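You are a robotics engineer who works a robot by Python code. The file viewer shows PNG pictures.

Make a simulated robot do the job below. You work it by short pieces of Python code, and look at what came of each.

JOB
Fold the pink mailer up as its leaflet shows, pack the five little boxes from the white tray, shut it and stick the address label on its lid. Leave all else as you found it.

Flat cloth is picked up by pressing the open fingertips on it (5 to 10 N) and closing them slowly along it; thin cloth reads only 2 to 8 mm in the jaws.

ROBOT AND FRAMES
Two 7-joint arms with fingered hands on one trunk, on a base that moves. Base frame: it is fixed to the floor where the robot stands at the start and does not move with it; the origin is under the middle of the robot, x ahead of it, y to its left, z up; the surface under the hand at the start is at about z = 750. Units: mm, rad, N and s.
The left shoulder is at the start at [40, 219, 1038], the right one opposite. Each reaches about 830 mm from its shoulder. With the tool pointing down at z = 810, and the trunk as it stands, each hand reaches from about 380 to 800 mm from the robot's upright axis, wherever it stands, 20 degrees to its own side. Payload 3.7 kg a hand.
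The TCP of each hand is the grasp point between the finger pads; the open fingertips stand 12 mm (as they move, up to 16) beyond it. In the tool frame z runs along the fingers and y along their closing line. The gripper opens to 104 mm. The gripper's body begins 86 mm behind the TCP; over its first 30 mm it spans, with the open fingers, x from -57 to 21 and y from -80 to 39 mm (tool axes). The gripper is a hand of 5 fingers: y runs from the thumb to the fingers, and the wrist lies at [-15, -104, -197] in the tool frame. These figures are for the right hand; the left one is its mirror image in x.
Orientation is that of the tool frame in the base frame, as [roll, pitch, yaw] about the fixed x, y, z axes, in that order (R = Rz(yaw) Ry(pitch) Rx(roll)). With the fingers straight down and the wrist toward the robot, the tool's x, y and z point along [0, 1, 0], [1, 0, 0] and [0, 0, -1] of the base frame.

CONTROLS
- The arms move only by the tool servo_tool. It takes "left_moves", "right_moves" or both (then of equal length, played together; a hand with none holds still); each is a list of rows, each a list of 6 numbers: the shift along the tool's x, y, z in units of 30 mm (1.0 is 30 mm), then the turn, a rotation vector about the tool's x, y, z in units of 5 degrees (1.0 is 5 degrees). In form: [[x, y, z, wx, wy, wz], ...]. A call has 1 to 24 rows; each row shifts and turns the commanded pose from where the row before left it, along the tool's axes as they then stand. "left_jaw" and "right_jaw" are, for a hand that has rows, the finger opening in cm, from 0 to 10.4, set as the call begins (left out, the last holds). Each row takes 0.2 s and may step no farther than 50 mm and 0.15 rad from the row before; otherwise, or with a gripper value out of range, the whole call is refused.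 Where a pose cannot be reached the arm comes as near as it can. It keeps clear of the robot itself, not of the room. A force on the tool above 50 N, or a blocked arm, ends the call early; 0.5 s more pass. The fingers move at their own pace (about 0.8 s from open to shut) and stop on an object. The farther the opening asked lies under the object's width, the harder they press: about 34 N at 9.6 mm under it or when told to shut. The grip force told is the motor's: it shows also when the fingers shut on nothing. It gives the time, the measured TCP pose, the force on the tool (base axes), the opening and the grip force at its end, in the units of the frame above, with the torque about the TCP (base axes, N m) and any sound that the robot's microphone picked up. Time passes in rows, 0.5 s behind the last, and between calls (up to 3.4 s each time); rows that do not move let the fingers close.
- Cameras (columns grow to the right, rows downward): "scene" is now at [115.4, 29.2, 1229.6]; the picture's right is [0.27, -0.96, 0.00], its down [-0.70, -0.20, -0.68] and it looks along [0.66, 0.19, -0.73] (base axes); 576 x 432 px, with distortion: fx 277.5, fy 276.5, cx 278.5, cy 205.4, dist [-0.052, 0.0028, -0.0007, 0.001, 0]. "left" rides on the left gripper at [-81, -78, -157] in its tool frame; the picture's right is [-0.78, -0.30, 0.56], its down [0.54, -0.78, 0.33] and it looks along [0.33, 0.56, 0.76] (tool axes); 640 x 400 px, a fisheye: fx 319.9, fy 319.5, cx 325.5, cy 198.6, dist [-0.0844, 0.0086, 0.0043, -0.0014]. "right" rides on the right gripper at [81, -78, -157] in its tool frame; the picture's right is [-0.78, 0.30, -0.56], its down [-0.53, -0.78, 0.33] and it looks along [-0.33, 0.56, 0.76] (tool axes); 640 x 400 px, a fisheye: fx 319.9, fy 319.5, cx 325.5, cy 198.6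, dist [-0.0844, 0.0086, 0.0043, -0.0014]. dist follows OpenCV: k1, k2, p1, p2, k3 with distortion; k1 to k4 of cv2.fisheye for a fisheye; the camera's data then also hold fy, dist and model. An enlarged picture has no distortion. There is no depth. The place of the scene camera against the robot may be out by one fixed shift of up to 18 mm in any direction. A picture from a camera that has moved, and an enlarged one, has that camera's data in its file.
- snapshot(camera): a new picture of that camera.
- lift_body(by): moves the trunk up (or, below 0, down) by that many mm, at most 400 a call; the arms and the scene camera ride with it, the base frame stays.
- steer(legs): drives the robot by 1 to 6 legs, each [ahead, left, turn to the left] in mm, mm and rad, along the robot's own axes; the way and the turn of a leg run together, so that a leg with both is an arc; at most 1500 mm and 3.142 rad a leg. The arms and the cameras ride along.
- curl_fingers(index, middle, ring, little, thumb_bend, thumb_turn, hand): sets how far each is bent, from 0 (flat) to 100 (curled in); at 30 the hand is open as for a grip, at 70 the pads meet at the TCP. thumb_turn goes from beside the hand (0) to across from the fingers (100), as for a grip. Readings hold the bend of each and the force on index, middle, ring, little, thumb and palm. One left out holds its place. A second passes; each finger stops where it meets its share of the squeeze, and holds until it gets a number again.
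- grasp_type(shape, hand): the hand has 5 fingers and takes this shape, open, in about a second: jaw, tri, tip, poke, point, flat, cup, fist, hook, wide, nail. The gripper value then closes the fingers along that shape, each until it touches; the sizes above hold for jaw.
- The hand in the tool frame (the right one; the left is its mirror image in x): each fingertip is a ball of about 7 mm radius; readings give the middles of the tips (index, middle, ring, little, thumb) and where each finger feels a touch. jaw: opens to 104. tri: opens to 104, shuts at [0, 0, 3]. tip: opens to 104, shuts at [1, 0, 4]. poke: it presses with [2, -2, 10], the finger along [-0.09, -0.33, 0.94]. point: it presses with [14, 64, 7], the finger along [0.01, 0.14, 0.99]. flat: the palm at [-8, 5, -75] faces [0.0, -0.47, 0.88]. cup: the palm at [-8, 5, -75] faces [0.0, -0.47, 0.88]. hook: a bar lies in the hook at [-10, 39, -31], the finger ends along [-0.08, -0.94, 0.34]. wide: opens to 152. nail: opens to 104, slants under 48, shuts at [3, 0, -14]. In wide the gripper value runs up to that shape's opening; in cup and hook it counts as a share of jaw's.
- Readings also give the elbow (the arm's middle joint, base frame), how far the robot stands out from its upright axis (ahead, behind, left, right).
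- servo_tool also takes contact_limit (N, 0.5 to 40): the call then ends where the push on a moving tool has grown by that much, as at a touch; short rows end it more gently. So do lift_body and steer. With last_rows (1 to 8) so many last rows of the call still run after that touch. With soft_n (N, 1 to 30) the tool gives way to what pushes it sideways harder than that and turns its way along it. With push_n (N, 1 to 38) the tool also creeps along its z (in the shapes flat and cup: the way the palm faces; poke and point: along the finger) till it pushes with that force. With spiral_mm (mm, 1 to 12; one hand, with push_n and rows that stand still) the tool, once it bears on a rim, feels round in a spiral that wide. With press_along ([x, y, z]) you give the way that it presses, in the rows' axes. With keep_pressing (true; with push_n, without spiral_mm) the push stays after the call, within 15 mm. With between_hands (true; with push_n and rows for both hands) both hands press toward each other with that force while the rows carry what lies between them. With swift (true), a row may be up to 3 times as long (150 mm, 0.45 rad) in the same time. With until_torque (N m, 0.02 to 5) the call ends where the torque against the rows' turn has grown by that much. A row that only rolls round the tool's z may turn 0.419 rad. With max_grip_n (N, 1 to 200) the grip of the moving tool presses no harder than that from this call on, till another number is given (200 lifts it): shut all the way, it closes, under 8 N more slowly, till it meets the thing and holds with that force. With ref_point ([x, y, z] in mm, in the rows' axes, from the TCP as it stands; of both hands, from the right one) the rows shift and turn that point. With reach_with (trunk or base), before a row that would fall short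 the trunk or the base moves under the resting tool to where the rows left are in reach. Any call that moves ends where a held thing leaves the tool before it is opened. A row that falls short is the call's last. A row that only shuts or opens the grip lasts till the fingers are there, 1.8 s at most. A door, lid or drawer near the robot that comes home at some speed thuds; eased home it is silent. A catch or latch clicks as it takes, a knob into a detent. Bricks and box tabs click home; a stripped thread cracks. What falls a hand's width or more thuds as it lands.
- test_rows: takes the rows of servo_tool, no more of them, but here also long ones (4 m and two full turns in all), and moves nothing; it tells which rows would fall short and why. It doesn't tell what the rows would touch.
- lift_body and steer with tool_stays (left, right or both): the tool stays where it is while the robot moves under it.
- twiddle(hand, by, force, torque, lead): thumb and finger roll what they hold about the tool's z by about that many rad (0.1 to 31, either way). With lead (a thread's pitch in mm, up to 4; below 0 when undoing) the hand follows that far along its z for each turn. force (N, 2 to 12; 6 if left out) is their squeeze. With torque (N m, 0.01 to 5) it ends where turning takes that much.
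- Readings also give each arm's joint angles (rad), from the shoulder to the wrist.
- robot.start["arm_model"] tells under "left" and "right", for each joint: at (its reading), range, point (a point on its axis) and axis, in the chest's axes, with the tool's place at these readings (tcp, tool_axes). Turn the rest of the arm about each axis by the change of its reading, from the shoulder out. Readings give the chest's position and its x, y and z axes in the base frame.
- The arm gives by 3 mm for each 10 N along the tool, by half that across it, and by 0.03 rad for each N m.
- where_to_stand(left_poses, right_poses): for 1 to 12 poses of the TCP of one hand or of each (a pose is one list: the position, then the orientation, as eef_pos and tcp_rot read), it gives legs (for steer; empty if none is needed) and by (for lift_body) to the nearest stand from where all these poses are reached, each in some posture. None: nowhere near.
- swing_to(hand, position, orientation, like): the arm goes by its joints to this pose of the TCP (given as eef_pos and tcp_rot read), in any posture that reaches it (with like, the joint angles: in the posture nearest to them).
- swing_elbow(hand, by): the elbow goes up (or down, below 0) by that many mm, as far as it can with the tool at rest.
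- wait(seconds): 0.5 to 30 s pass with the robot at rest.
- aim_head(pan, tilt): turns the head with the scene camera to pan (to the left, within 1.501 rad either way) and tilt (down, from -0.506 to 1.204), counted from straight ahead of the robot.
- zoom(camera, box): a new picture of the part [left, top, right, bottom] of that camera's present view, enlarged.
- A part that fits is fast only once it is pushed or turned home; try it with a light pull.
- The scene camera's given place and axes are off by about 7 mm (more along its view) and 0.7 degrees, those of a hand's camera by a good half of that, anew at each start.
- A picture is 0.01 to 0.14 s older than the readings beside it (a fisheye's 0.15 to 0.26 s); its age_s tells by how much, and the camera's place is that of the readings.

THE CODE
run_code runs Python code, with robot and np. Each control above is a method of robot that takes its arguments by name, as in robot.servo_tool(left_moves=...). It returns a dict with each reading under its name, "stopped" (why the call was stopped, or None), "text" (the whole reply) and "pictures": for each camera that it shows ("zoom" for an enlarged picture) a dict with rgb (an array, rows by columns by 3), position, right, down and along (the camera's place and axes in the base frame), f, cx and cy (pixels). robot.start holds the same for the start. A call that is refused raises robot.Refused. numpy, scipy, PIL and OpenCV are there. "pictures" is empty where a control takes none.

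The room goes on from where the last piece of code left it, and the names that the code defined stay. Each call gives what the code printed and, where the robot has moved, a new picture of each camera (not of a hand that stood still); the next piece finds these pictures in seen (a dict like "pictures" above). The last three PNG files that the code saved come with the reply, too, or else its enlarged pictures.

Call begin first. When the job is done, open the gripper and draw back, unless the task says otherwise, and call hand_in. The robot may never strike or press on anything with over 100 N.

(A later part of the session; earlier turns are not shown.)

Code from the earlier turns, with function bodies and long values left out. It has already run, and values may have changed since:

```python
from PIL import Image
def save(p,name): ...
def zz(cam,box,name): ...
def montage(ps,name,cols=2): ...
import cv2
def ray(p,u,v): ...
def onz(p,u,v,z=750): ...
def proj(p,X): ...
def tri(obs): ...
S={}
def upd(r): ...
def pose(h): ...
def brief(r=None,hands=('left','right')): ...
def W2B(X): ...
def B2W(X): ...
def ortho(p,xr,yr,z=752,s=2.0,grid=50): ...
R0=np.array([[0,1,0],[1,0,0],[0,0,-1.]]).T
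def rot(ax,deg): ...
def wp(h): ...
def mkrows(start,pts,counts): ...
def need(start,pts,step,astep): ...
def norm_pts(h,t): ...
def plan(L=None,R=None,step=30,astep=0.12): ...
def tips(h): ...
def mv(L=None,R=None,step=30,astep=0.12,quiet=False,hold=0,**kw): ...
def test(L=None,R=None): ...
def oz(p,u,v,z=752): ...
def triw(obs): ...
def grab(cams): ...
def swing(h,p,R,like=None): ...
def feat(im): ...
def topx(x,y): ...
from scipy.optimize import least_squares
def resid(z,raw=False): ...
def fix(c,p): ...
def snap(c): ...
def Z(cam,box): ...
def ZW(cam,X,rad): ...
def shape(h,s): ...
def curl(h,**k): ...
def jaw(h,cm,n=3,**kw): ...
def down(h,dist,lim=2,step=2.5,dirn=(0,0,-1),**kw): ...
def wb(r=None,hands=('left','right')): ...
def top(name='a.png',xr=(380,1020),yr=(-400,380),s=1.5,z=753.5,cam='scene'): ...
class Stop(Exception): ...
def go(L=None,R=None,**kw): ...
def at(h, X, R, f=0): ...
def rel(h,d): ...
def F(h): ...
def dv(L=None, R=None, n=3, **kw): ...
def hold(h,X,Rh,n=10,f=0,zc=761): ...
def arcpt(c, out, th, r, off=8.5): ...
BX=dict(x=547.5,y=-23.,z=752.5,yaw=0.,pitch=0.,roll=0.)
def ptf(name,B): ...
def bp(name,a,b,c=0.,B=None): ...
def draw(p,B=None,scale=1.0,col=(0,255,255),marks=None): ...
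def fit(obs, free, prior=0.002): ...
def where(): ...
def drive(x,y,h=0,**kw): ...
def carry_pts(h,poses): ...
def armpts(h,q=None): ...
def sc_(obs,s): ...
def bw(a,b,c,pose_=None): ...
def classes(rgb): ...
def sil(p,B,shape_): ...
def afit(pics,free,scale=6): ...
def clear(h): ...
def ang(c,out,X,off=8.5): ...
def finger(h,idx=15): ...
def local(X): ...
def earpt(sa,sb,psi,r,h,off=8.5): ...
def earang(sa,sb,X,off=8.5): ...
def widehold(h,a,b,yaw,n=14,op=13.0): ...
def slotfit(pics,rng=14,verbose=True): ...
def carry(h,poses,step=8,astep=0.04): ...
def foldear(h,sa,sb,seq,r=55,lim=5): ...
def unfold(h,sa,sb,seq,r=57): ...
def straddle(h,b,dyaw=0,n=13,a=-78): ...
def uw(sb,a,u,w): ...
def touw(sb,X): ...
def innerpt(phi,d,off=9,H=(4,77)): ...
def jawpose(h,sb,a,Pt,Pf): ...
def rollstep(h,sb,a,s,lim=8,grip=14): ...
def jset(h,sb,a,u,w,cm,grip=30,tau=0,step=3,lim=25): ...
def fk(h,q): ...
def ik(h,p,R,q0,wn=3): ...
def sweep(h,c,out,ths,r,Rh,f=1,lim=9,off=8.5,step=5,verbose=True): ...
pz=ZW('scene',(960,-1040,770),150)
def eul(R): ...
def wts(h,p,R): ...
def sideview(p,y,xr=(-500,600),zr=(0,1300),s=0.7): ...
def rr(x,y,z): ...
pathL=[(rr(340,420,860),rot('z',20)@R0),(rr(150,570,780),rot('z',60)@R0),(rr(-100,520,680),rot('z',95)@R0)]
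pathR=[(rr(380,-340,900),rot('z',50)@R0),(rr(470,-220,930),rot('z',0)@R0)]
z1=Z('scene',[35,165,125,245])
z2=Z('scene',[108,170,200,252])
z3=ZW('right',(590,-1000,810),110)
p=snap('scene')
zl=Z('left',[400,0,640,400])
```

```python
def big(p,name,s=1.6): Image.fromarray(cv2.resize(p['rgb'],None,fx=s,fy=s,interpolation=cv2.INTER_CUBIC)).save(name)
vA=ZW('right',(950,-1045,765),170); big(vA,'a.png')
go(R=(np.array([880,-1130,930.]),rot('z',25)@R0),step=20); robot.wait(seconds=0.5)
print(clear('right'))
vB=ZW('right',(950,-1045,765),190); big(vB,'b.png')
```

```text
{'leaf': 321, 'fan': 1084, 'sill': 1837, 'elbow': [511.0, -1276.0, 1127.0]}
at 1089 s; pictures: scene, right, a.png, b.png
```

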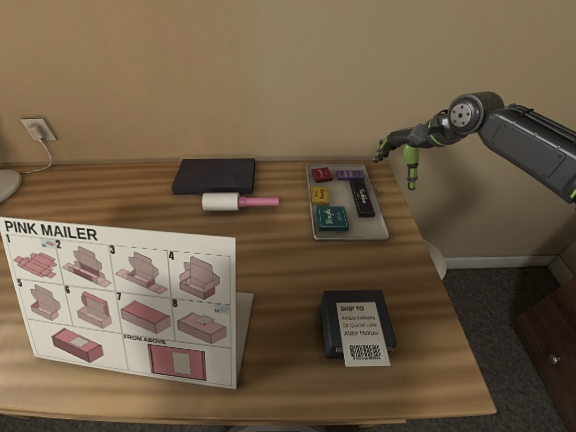

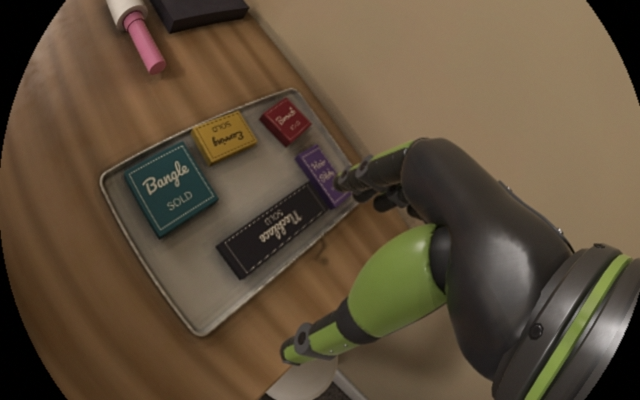

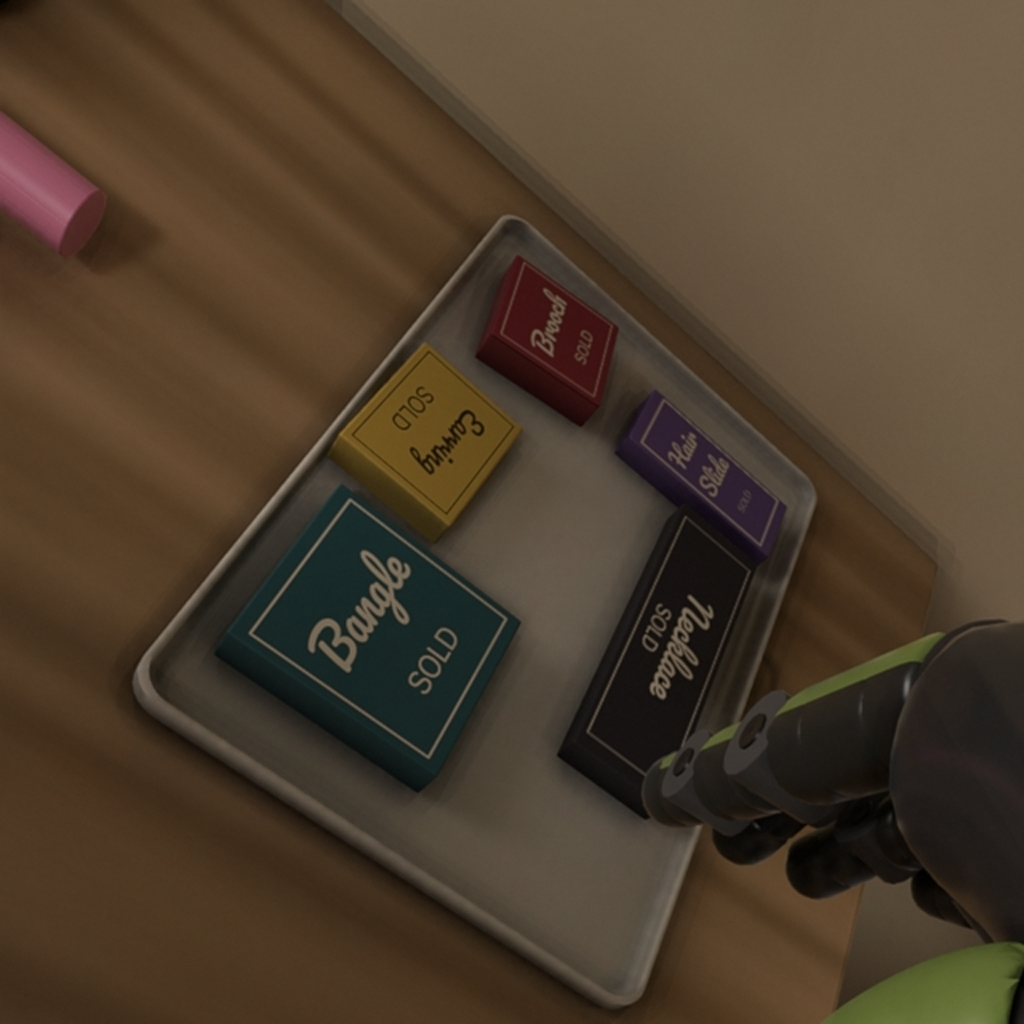

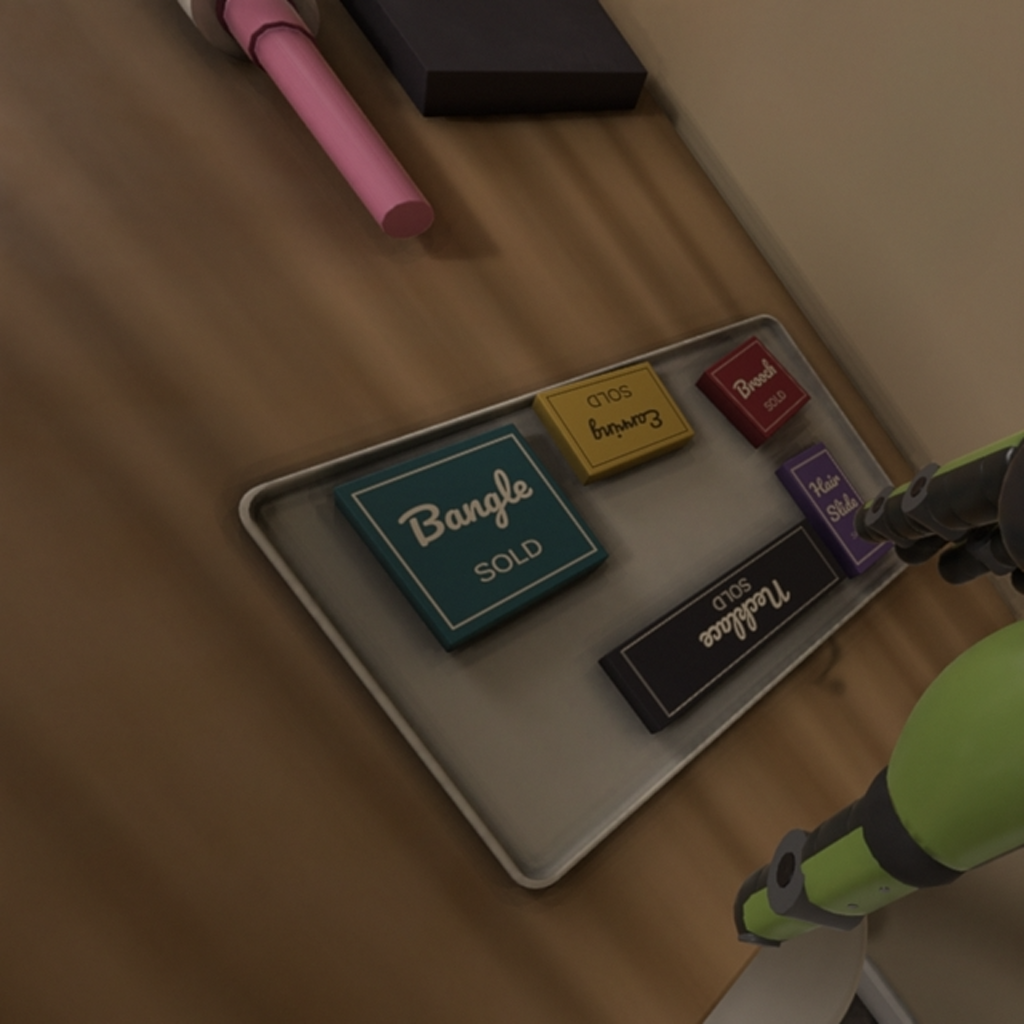

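```python
OB={
'bangle':([('BLt',343,485),('BRt',520,621),('FRt',435,777),('FLt',226,635),('FLb',215,654),('FRb',419,791)],[('FLt',334,490),('BLt',513,424),('BRt',608,555),('FRt',448,646)],[('BLt',289,536),('BRt',605,535),('FRt',614,725),('FLt',281,727),('FLb',282,775),('FRb',613,773)]),
'earring':([('BLt',426,343),('BRt',521,428),('FRt',449,526),('FLt',337,436),('FLb',329,455),('FRb',434,543)],[('FLt',536,395),('BLt',647,362),('BRt',694,433),('FRt',588,476)],[('BLt',271,353),('BRt',457,356),('FRt',443,502),('FLt',250,498),('FLb',252,538)]),
'brooch':([('BLt',519,255),('BRt',619,328),('FRt',599,405),('FLt',486,334),('FLb',476,356),('FRb',583,425)],[('FLt',707,372),('BLt',755,336),('BRt',811,398),('FRt',766,439),('FLb',696,384),('FRb',757,447)],[('BLt',307,192),('BRt',497,172),('FRt',535,272),('FLt',341,292),('FLb',343,335),('FRb',534,316)]),
'slide':([('BLt',656,390),('BRt',787,507),('FRt',767,556),('FLt',626,437),('FLb',615,453)],[('FLt',784,463),('BLt',821,442),('FRt',858,573),('FLb',776,472)],[('BLt',597,202),('BRt',893,201),('FRt',904,274),('FLt',597,276),('FLb',600,311)]),
'necklace':([('BLt',686,503),('FLb',557,754),('FRb',646,819)],[('FLt',603,657),('FRt',657,730),('BLt',805,518),('BRt',849,577)],[('BLt',733,294),('BRt',897,294),('FRt',946,606),('FLt',761,608),('FLb',763,650),('FRb',944,648)])}
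names=list(OB)
def corner(q,z0,c):
    x,y,yaw,L,Wd,H=q; sx=1 if c[0]=='B' else -1; sy=1 if c[1]=='L' else -1
    return np.array([x,y,z0])+rot('z',yaw)@[sx*L/2,sy*Wd/2,H if c[2]=='t' else 0]
RS=[]
for i,n in enumerate(names):
    for k,(pic,s,ob) in enumerate(zip((vA,vB,pz),(1.6,1.6,2),OB[n])):
        for c,u,v in ob: RS.append((i,k,c,ray(pic,(u+.5)/s-.5,(v+.5)/s-.5)))
x0=np.concatenate([[877,-1003,0,80,80,15],[968,-980,-3,67,49,14],[1066,-1000,9,54,54,17],[1060,-1090,0,39,85,13],[955,-1105,0,148,45,14],[754,0,0,0]])
def f(x):
    o=[]
    for i,k,c,r in RS:
        X=corner(x[6*i:6*i+6],x[30],c)+(x[31:34] if k==2 else 0); o.append(np.cross(W2B(X)-r[0],r[1])*(0.6 if k==2 else 1))
    return np.concatenate(o+[x[31:34]*0.05])
s=least_squares(f,x0); IT={n:s.x[6*i:6*i+6].copy() for i,n in enumerate(names)}
for n in names: print(n,np.round(IT[n],1))
print(s.x[30:],np.sqrt(np.mean(s.fun**2)))
for n,a,b in (('FL',(140,678),(244,505)),('FR',(628,1000),(535,884)),('BL',(510,216),(768,316))):
    print(n,triw([(vA,a[0]/1.6,a[1]/1.6),(vB,b[0]/1.6,b[1]/1.6)]))
Image.fromarray(ortho(vB,(770,1160),(-1180,-920),z=768,s=2.6)).save('a.png')
```

```text
bangle [  878.3 -1003.3    -1.1    79.4    78.1    13.4]
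earring [ 971.3 -981.3   -3.7   69.1   48.5   11.8]
brooch [1067.8 -999.7    9.7   54.    53.7   13. ]
slide [ 1064.5 -1091.1    -1.5    38.3    83.1    11.3]
necklace [  960.4 -1105.2    -1.3   149.1    44.1    11.9]
[758.93   -9.492   0.5     3.685] 0.36153927137716885
FL (array([ 814.58 , -951.246,  761.339]), [1.2, 1.2])
FR (array([  810.727, -1141.653,   763.37 ]), [0.4, 0.4])
BL (array([1119.061, -956.647,  764.371]), [0.0, 0.0])
at 1089 s; pictures: a.png
```

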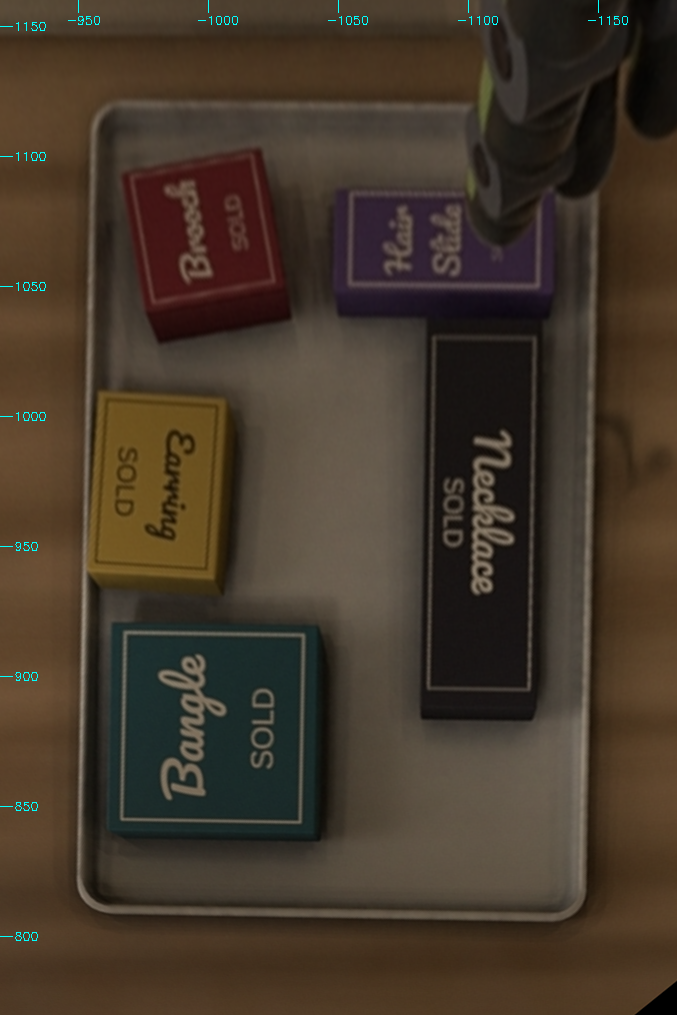

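```python
def steer(legs,**kw):
    r=upd(robot.steer(legs=[[float(x) for x in l] for l in legs],**kw)); wb(r,()); print('robot',np.round(where(),3))
    if r['stopped']: raise Stop(r['stopped'])
TRAV=lambda yaw=0:(rr(450,-220,930),rot('z',np.degrees(where()[2])+yaw)@R0)
go(R=TRAV(20),step=25)
drive(325,-838,0); 
print(clear('right'),clear('left'))
t=(rr(400,-420,930),rot('z',0)@R0); go(R=t,step=25)
steer([[0,0,0.5]])
print(clear('right'),clear('left'),wp('right')[0])
shape('right','tri'); jaw('right',5.6,n=4); print(S['right_fingertips'],S['right_width'])
q=IT['necklace']; Rh=rot('z',90+q[2])@R0
t=(np.array([q[0],q[1],830.]),Rh); test(R=t); go(R=t,step=20,astep=0.1)
print(clear('right'),tips('right'),S['right_joint angles'])
v=ZW('right',(q[0],q[1],770),130); big(v,'a.png')
```

```text
robot [ 318.526 -836.51    -0.006] [531.0, 348.0, 580.0, 571.0]
{'leaf': 217, 'fan': 1031, 'sill': 1818, 'elbow': [499.0, -1342.0, 1140.0]} {'leaf': 181, 'fan': 713, 'sill': 1100, 'elbow': [80.0, -639.0, 1016.0]}
robot [ 322.881 -836.4      0.507]
{'leaf': 223, 'fan': 977, 'sill': 1785, 'elbow': [599.0, -1298.0, 1165.0]} {'leaf': 323, 'fan': 881, 'sill': 1224, 'elbow': [15.0, -784.0, 1015.0]} [  874.862 -1012.06    929.5  ]
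[[9.2, 35.7, 3.8], [-8.3, 35.6, 4.2], [-24.3, -7.3, -55.0], [-35.6, -8.9, -61.2], [-0.2, -35.5, 3.4]] 56.3
every row is in reach
right fingertips at the last pose, as now bent (base frame): [[993.0, -247.0, 826.0], [1010.0, -245.0, 826.0], [1031.0, -284.0, 885.0], [1042.0, -285.0, 891.0], [1010.0, -316.0, 827.0]]
{'leaf': 253, 'fan': 1059, 'sill': 1787, 'elbow': [694.0, -1228.0, 1119.0]} [[  951.635 -1069.252   827.046]
 [  969.129 -1069.742   826.68 ]
 [  984.04  -1113.259   885.714]
 [  995.288 -1115.14    891.93 ]
 [  959.437 -1140.646   827.137]] [1.182, 1.297, -1.531, 0.932, 2.379, -1.225, -1.667]
at 1106 s; pictures: scene, right, left, a.png
```

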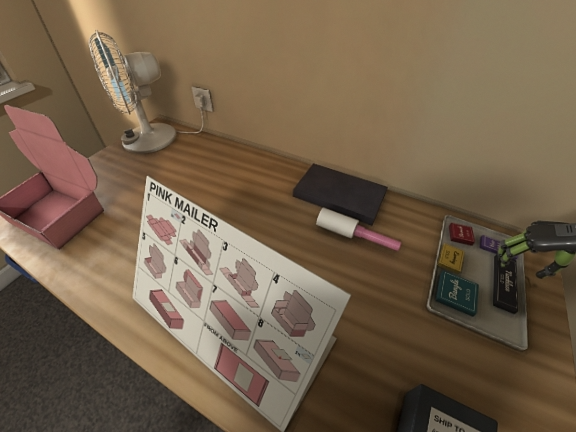

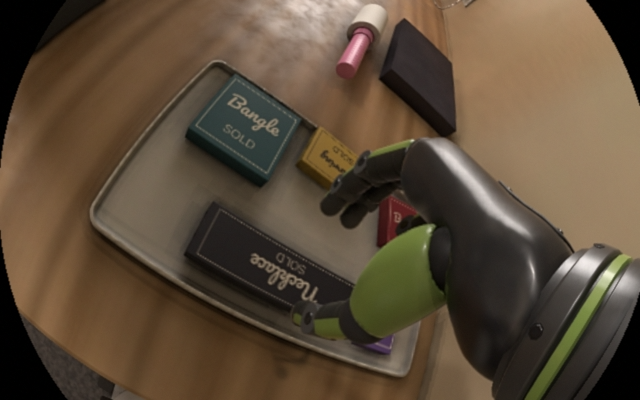

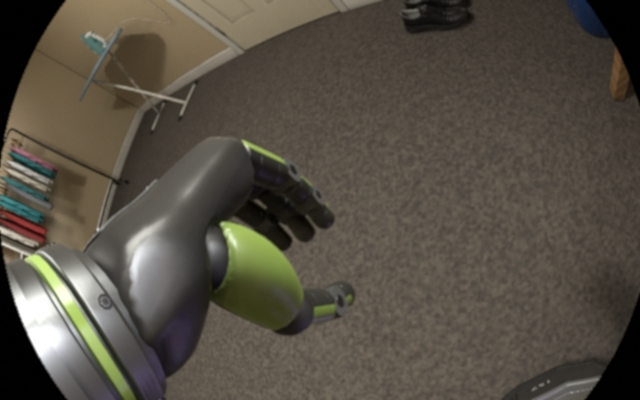

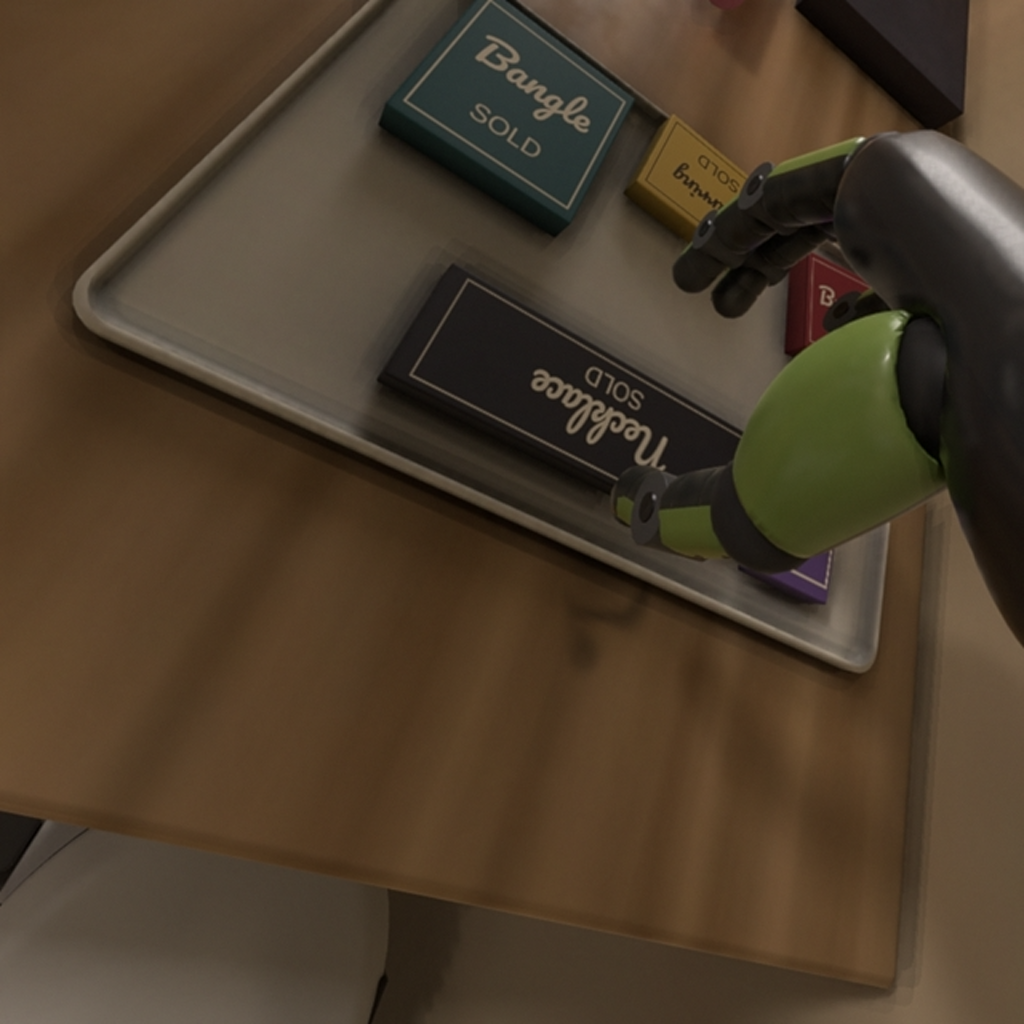

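```python
Z0=758.9
def drawit(p,items=None,s=1.6,z0=None,extra=(),name='a.png'):
    im=cv2.resize(p['rgb'],None,fx=s,fy=s,interpolation=cv2.INTER_CUBIC)
    im=np.clip(im.astype(np.float32)*1.4,0,255).astype(np.uint8)
    P=lambda X:(proj(p,W2B(np.array(X)))+0.5)*s-0.5
    for n in (items or IT):
        q=IT[n]; zz=Z0 if z0 is None else z0
        for lv in 't':
            cv2.polylines(im,[(P([corner(q,zz,c+lv) for c in('FL','FR','BR','BL')])*16).astype(np.int32)],True,(0,255,255),1,cv2.LINE_AA,4)
    for X in extra: cv2.circle(im,tuple(int(t) for t in P([X])[0]),4,(255,255,0),1)
    Image.fromarray(im).save(name)
drawit(v,extra=tips('right')[[0,1,4]])
go(R=(np.array([q[0],q[1]+4.5,790.]),Rh),step=12); robot.wait(seconds=0.5)
v2=ZW('right',(q[0]-20,q[1],770),100); T=tips('right')[[0,1,4]]; drawit(v2,extra=list(T)+list(T*[1,1,0]+[0,0,762]),name='b.png'); print(T)
```

```text
[[  951.239 -1065.837   784.416]
 [  968.731 -1066.4     784.068]
 [  958.754 -1137.26    784.957]]
at 1107 s; pictures: scene, right, a.png, b.png
```

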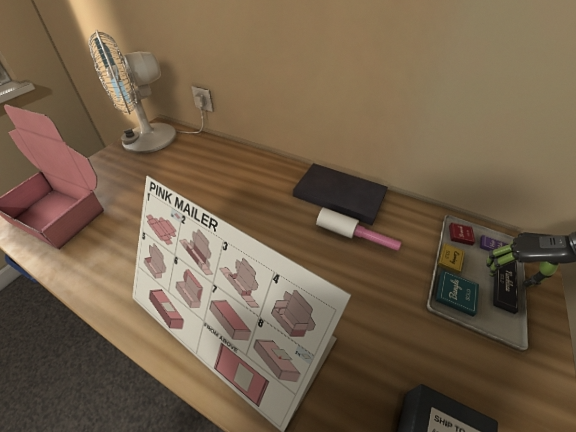

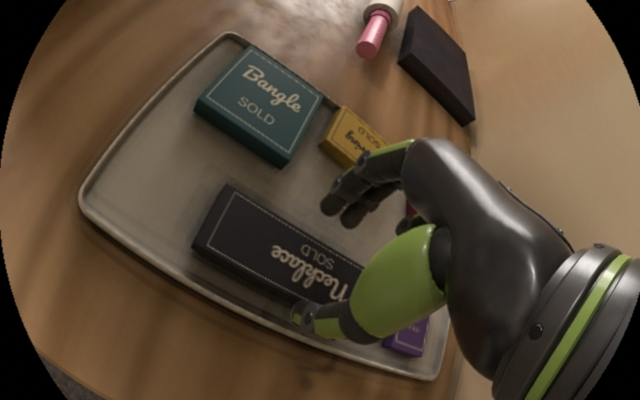

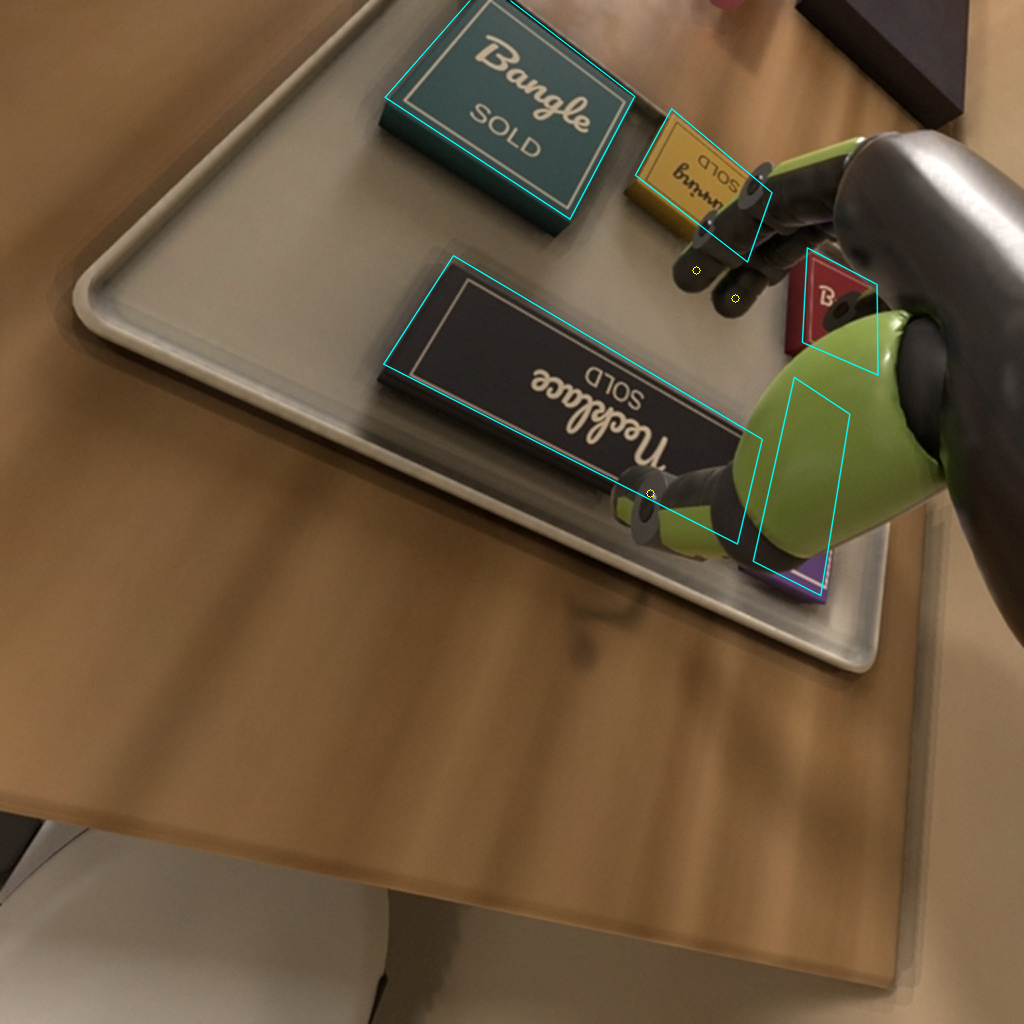

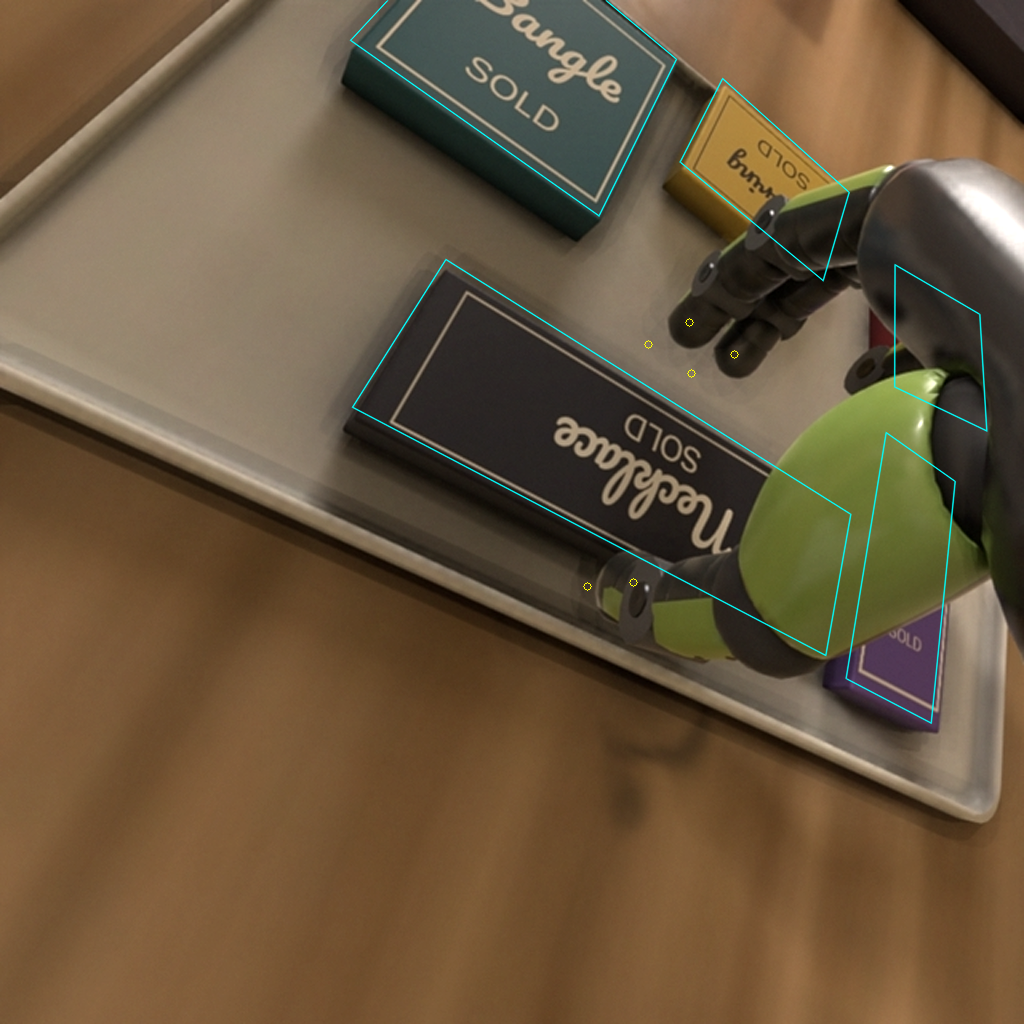

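```python
r=down('right',28,lim=1.5,step=1.5); print(tips('right')[[0,1,4]],S['right_finger forces'],S.get('right_touch'))
v2=ZW('right',(q[0]-10,q[1],765),70); drawit(v2,name='b.png')
```

```text
STOP: stopped in row 17 (right hand): the force on the tool changed by as much as was asked; the commanded pose now 
R [  961.7 -1099.2   767.4] z [ 0. -0. -1.] y [ 0.03  1.   -0.  ] F [-0.3  0.9  0. ] w 56.3 ff [0.1, 0.1, 0.1, 0.1, 0.1, 0.0]
[[  953.501 -1063.32    763.516]
 [  971.87  -1064.706   763.772]
 [  961.016 -1134.743   764.057]] [0.1, 0.1, 0.1, 0.1, 0.1, 0.0] [[8.3, -0.7, 3.9], [-10.0, 2.4, 4.1], None, None, [-0.4, -2.9, 2.8]]
at 1111 s; pictures: scene, right, b.png
```

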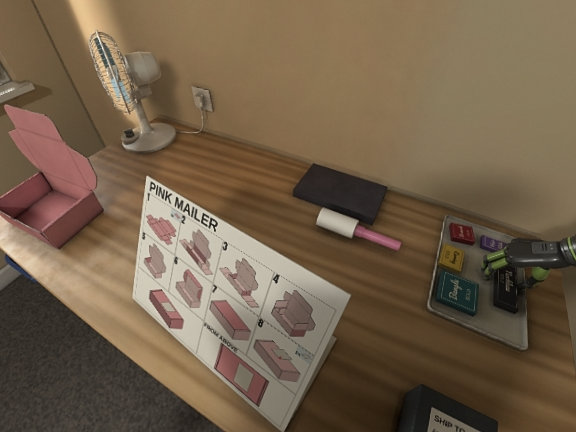

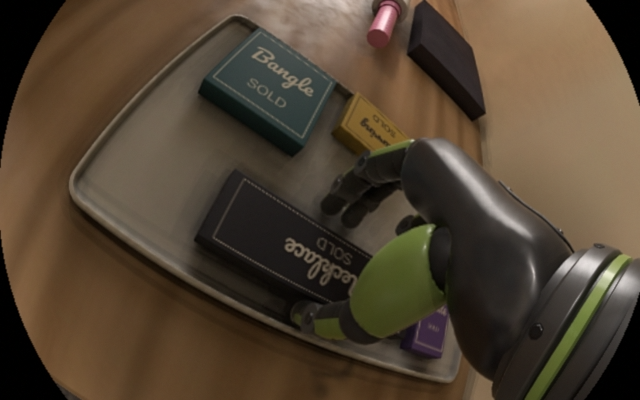

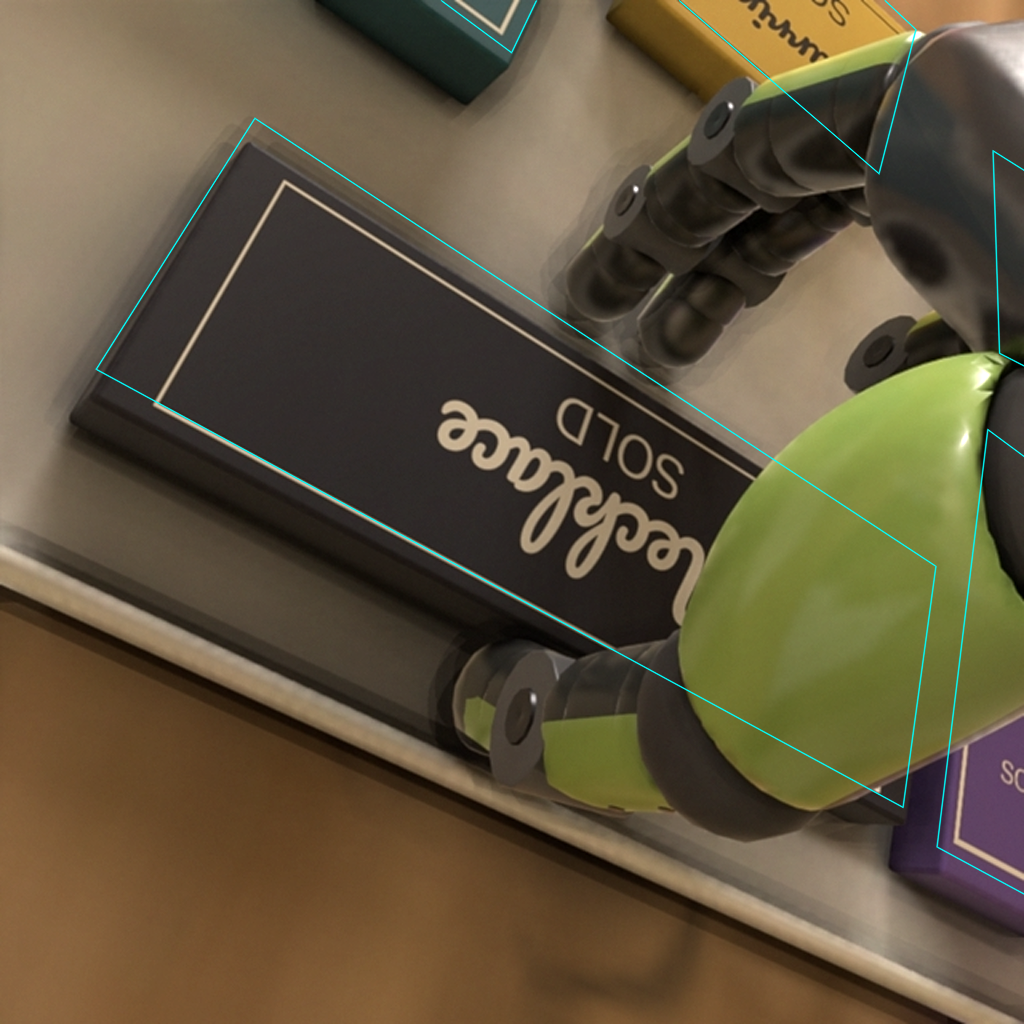

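```python
r=down('right',5,lim=2.5,step=1.0); print(tips('right')[[0,1,4]],S['right_finger forces'],F('right'))
```

```text
STOP: stopped in row 4 (right hand): the force on the tool changed by as much as was asked; the commanded pose now l
R [  960.3 -1099.3   765.8] z [ 0. -0. -1.] y [ 0.03  1.   -0.  ] F [-0.6 -0.3  0. ] w 56.3 ff [0.0, 0.2, 0.0, 0.0, 0.0, 0.1]
[[  952.558 -1064.45    761.65 ]
 [  970.456 -1064.721   762.103]
 [  959.602 -1134.758   762.528]] [0.0, 0.2, 0.0, 0.0, 0.0, 0.1] [-0.649 -0.315  0.   ]
at 1112 s; pictures: scene
```

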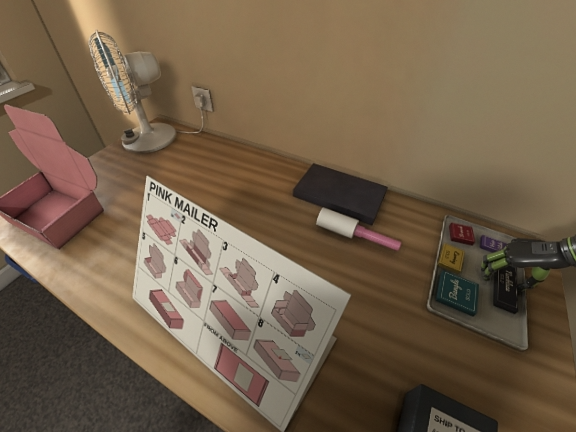

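```python
jaw('right',3.0,n=6,max_grip_n=10); print(S['right_width'],S['right_finger forces'],F('right'),tips('right')[[0,1,4]],S.get('right_touch'))
go(R=rel('right',[0,0,12]),step=3); go(R=rel('right',[0,3,40]),step=8,hold=3)
print(S['right_width'],S['right_finger forces'],F('right'),S.get('right_mean force'))
v2=ZW('right',wp('right')[0],90); big(v2,'a.png',1.3)
v3=ZW('scene',wp('right')[0],130); big(v3,'b.png',1.5)
```

```text
38.5 [7.3, 4.1, 0.0, 0.0, 9.5, 0.0] [-0.806  0.009  1.4  ] [[  953.474 -1075.197   761.937]
 [  970.574 -1075.449   761.888]
 [  959.415 -1130.472   762.647]] [[9.0, 22.0, 6.3], [-8.6, 20.1, 3.8], None, None, [-0.2, -24.8, 3.9]]
38.7 [4.9, 4.8, 0.0, 0.1, 9.7, 0.1] [-0.171  0.225 -0.7  ] [0.09, 0.01, -0.52]
at 1117 s; pictures: scene, right, a.png, b.png
```

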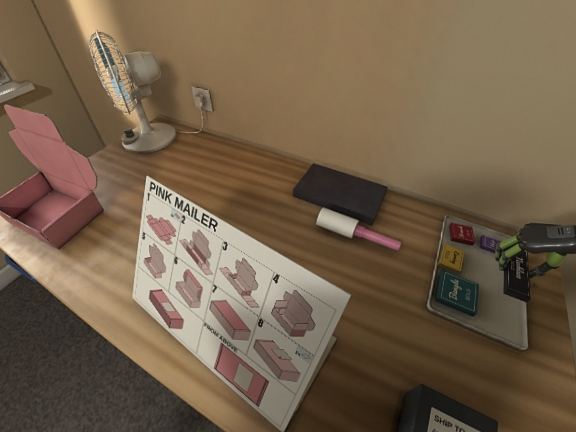

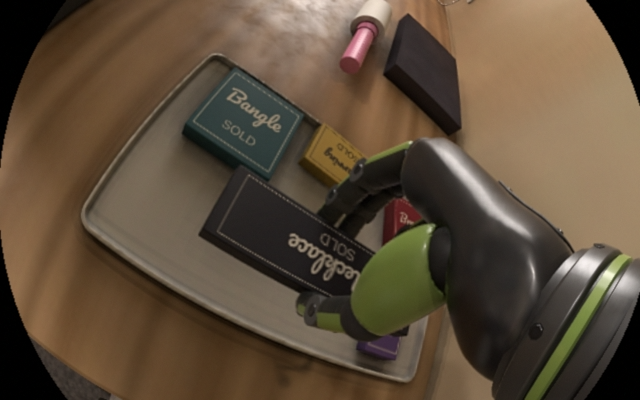

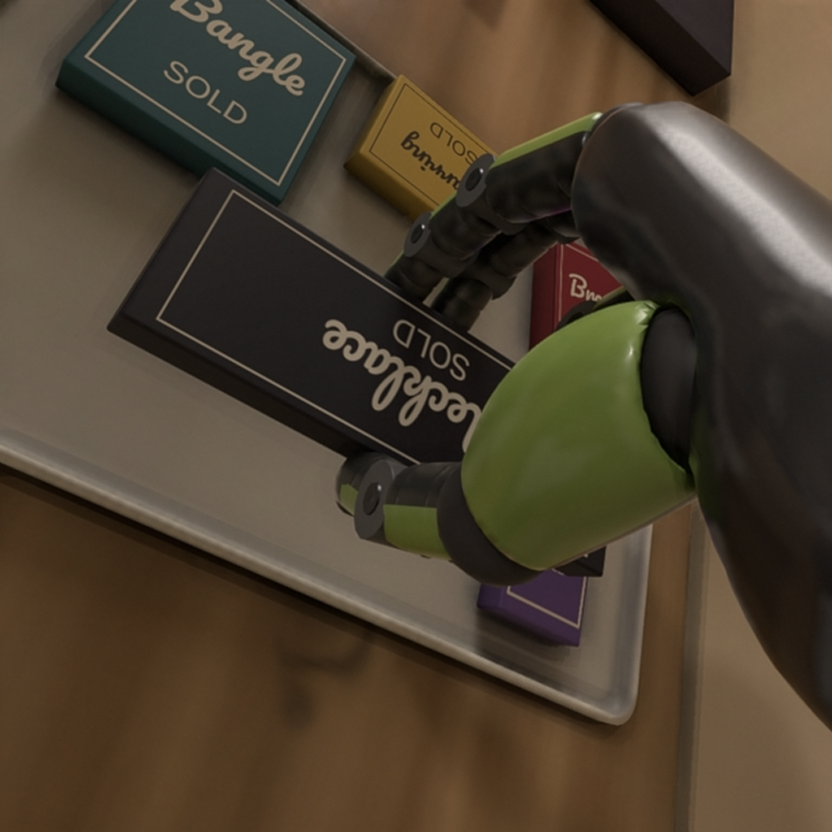

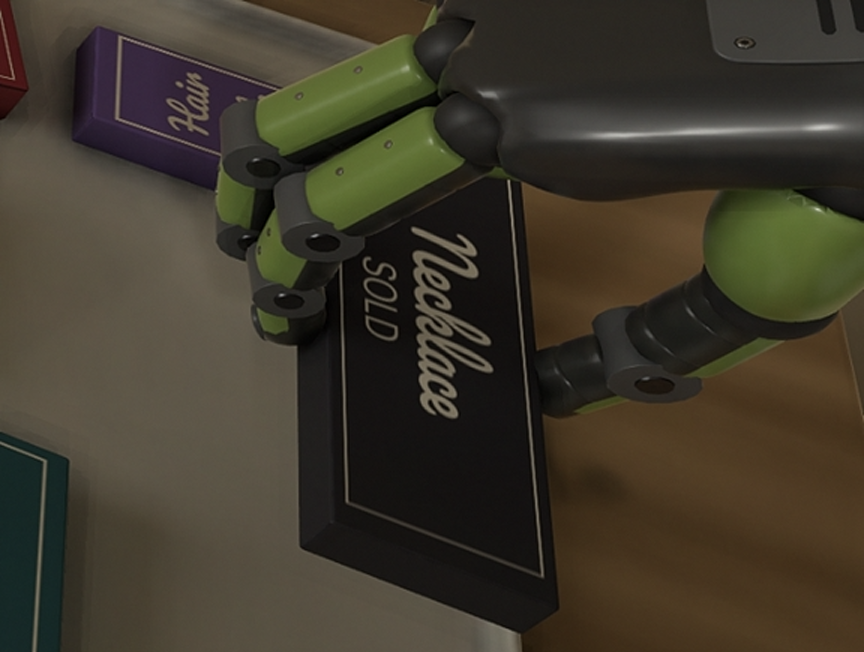

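```python
def held(): print('held',S['right_width'],S['right_finger forces'])
def to_mailer(yaw=0):
    p,R=wp('right'); go(R=(np.array([p[0],p[1],max(p[2],870)]),R),step=15)
    go(R=(np.array([880,-1040,930.]),rot('z',35+yaw/3)@R0),step=20,astep=0.1); print(clear('right'))
    steer([[0,0,-where()[2]]]); drive(-60,-838,0)
    go(R=TRAV(yaw),step=20,astep=0.1); held(); print(S['stands out'])
    drive(-60,130,0); held()
to_mailer(0)
upd(robot.aim_head(pan=0,tilt=0.8))
p=snap('scene'); pr=ZW('right',bw(0,0,60),260)
Image.fromarray(draw(p,scale=2)).save('a.png'); Image.fromarray(draw(pr,scale=1.5)).save('b.png')
```

```text
{'leaf': 252, 'fan': 1010, 'sill': 1787, 'elbow': [582.0, -1306.0, 1170.0]}
robot [ 323.431 -836.071   -0.007]
robot [ -54.692 -836.307   -0.004] [449.0, 352.0, 580.0, 595.0]
held 39.0 [5.3, 4.2, 0.1, 0.0, 9.5, 0.1]
[518.0, 354.0, 580.0, 554.0]
robot [-42.591 126.139  -0.039] [518.0, 354.0, 580.0, 555.0]
held 39.0 [5.3, 4.1, 0.0, 0.1, 9.6, 0.0]
at 1136 s; pictures: scene, right, left, a.png, b.png
```

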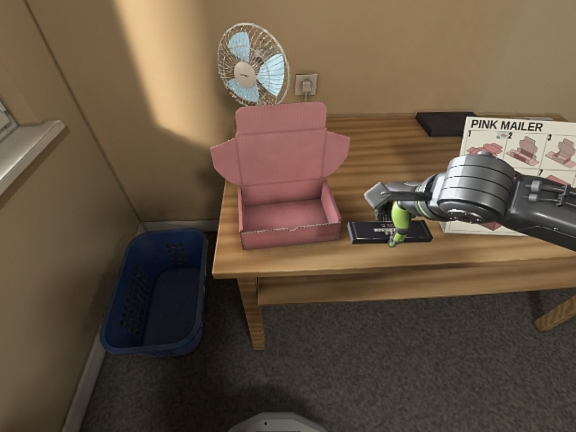

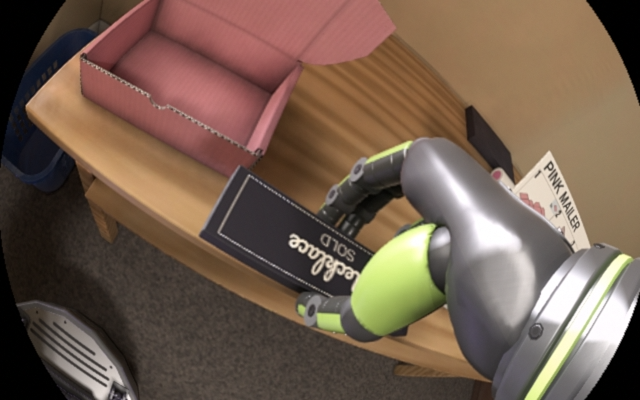

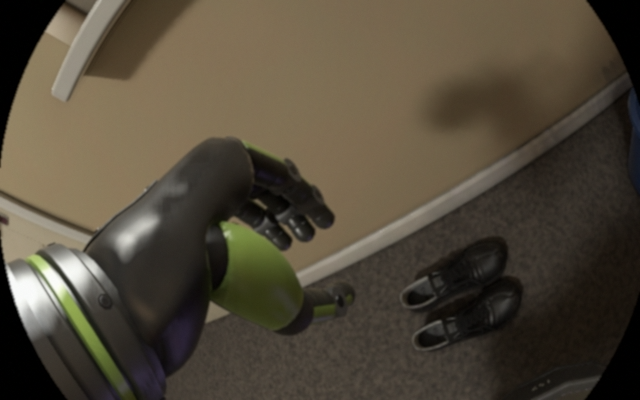

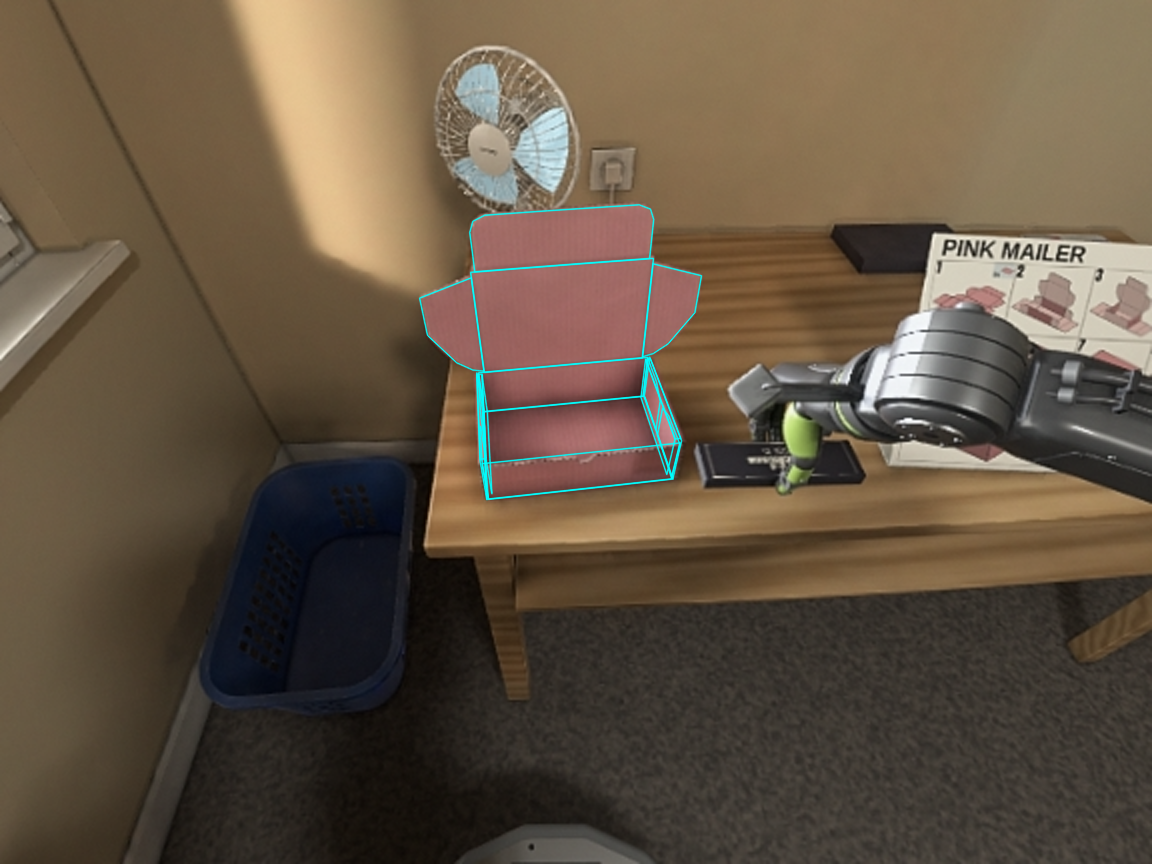

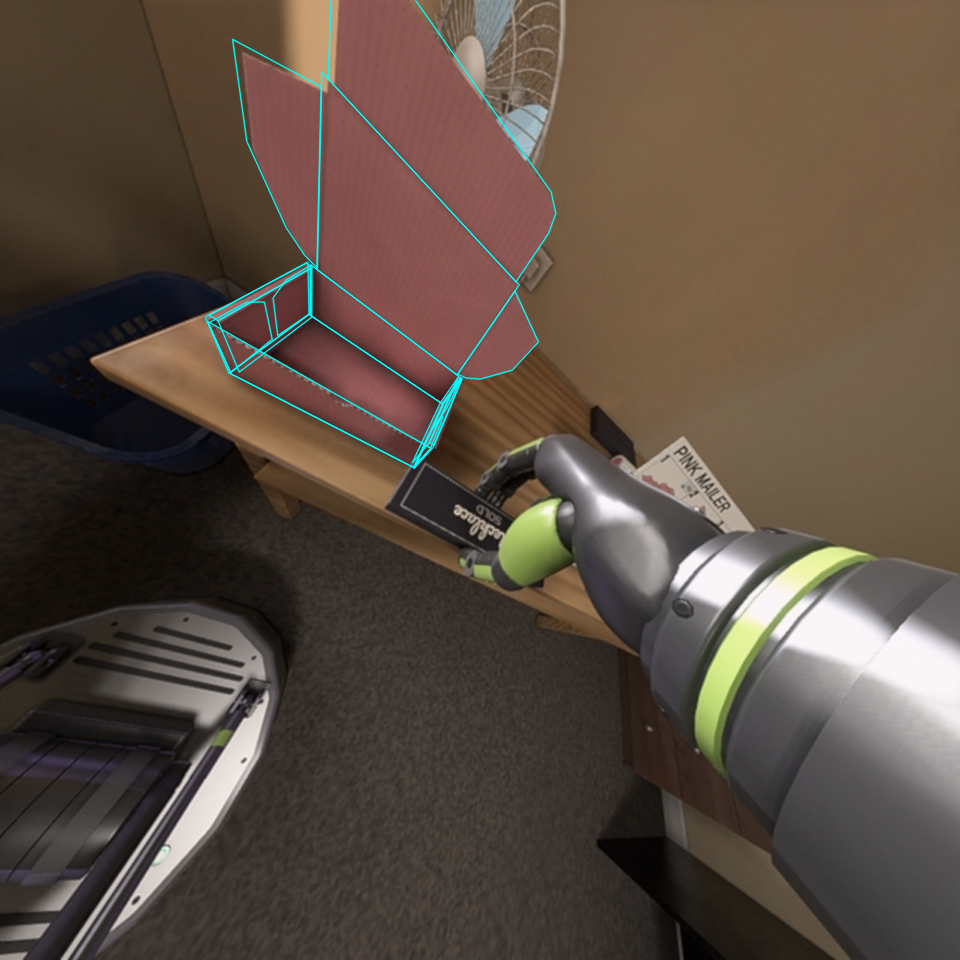

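```python
def place(a,b,yaw,c0,opencm,hover=(0,0)):
    Rh=rot('z',BX['yaw']+yaw)@R0
    go(R=(bw(a+hover[0],b+hover[1],125),Rh),step=18,astep=0.1); go(R=(bw(a,b,100),Rh),step=10,contact_limit=2.5); held()
    go(R=(bw(a,b,c0+24),Rh),step=8,contact_limit=2.5)
    r=down('right',20,lim=2.0,step=1.2,quiet=True); print('tcp',local(wp('right')[0]),F('right')); held()
place(15,0,0,0,5.2,hover=(-15,0))
pr=ZW('right',bw(10,0,20),140); Image.fromarray(draw(pr,scale=1.5)).save('b.png')
```

```text
held 37.7 [4.7, 5.3, 0.1, 0.0, 10.0, 0.0]
STOP: stopped in row 14 (right hand): the force on the tool changed by as much as was asked; the commanded pose now 
R [601.3  72.  766.3] z [-0. -0. -1.] y [ 1.    0.08 -0.  ] F [-0.9 -0.2 -0.1] w 39.5 ff [5.7, 4.5, 0.0, 0.0, 9.8, 0.0]
tcp [15.546 -1.671 13.8  ] [-0.932 -0.175 -0.1  ]
held 39.5 [5.7, 4.5, 0.0, 0.0, 9.8, 0.0]
at 1148 s; pictures: scene, right, b.png
```

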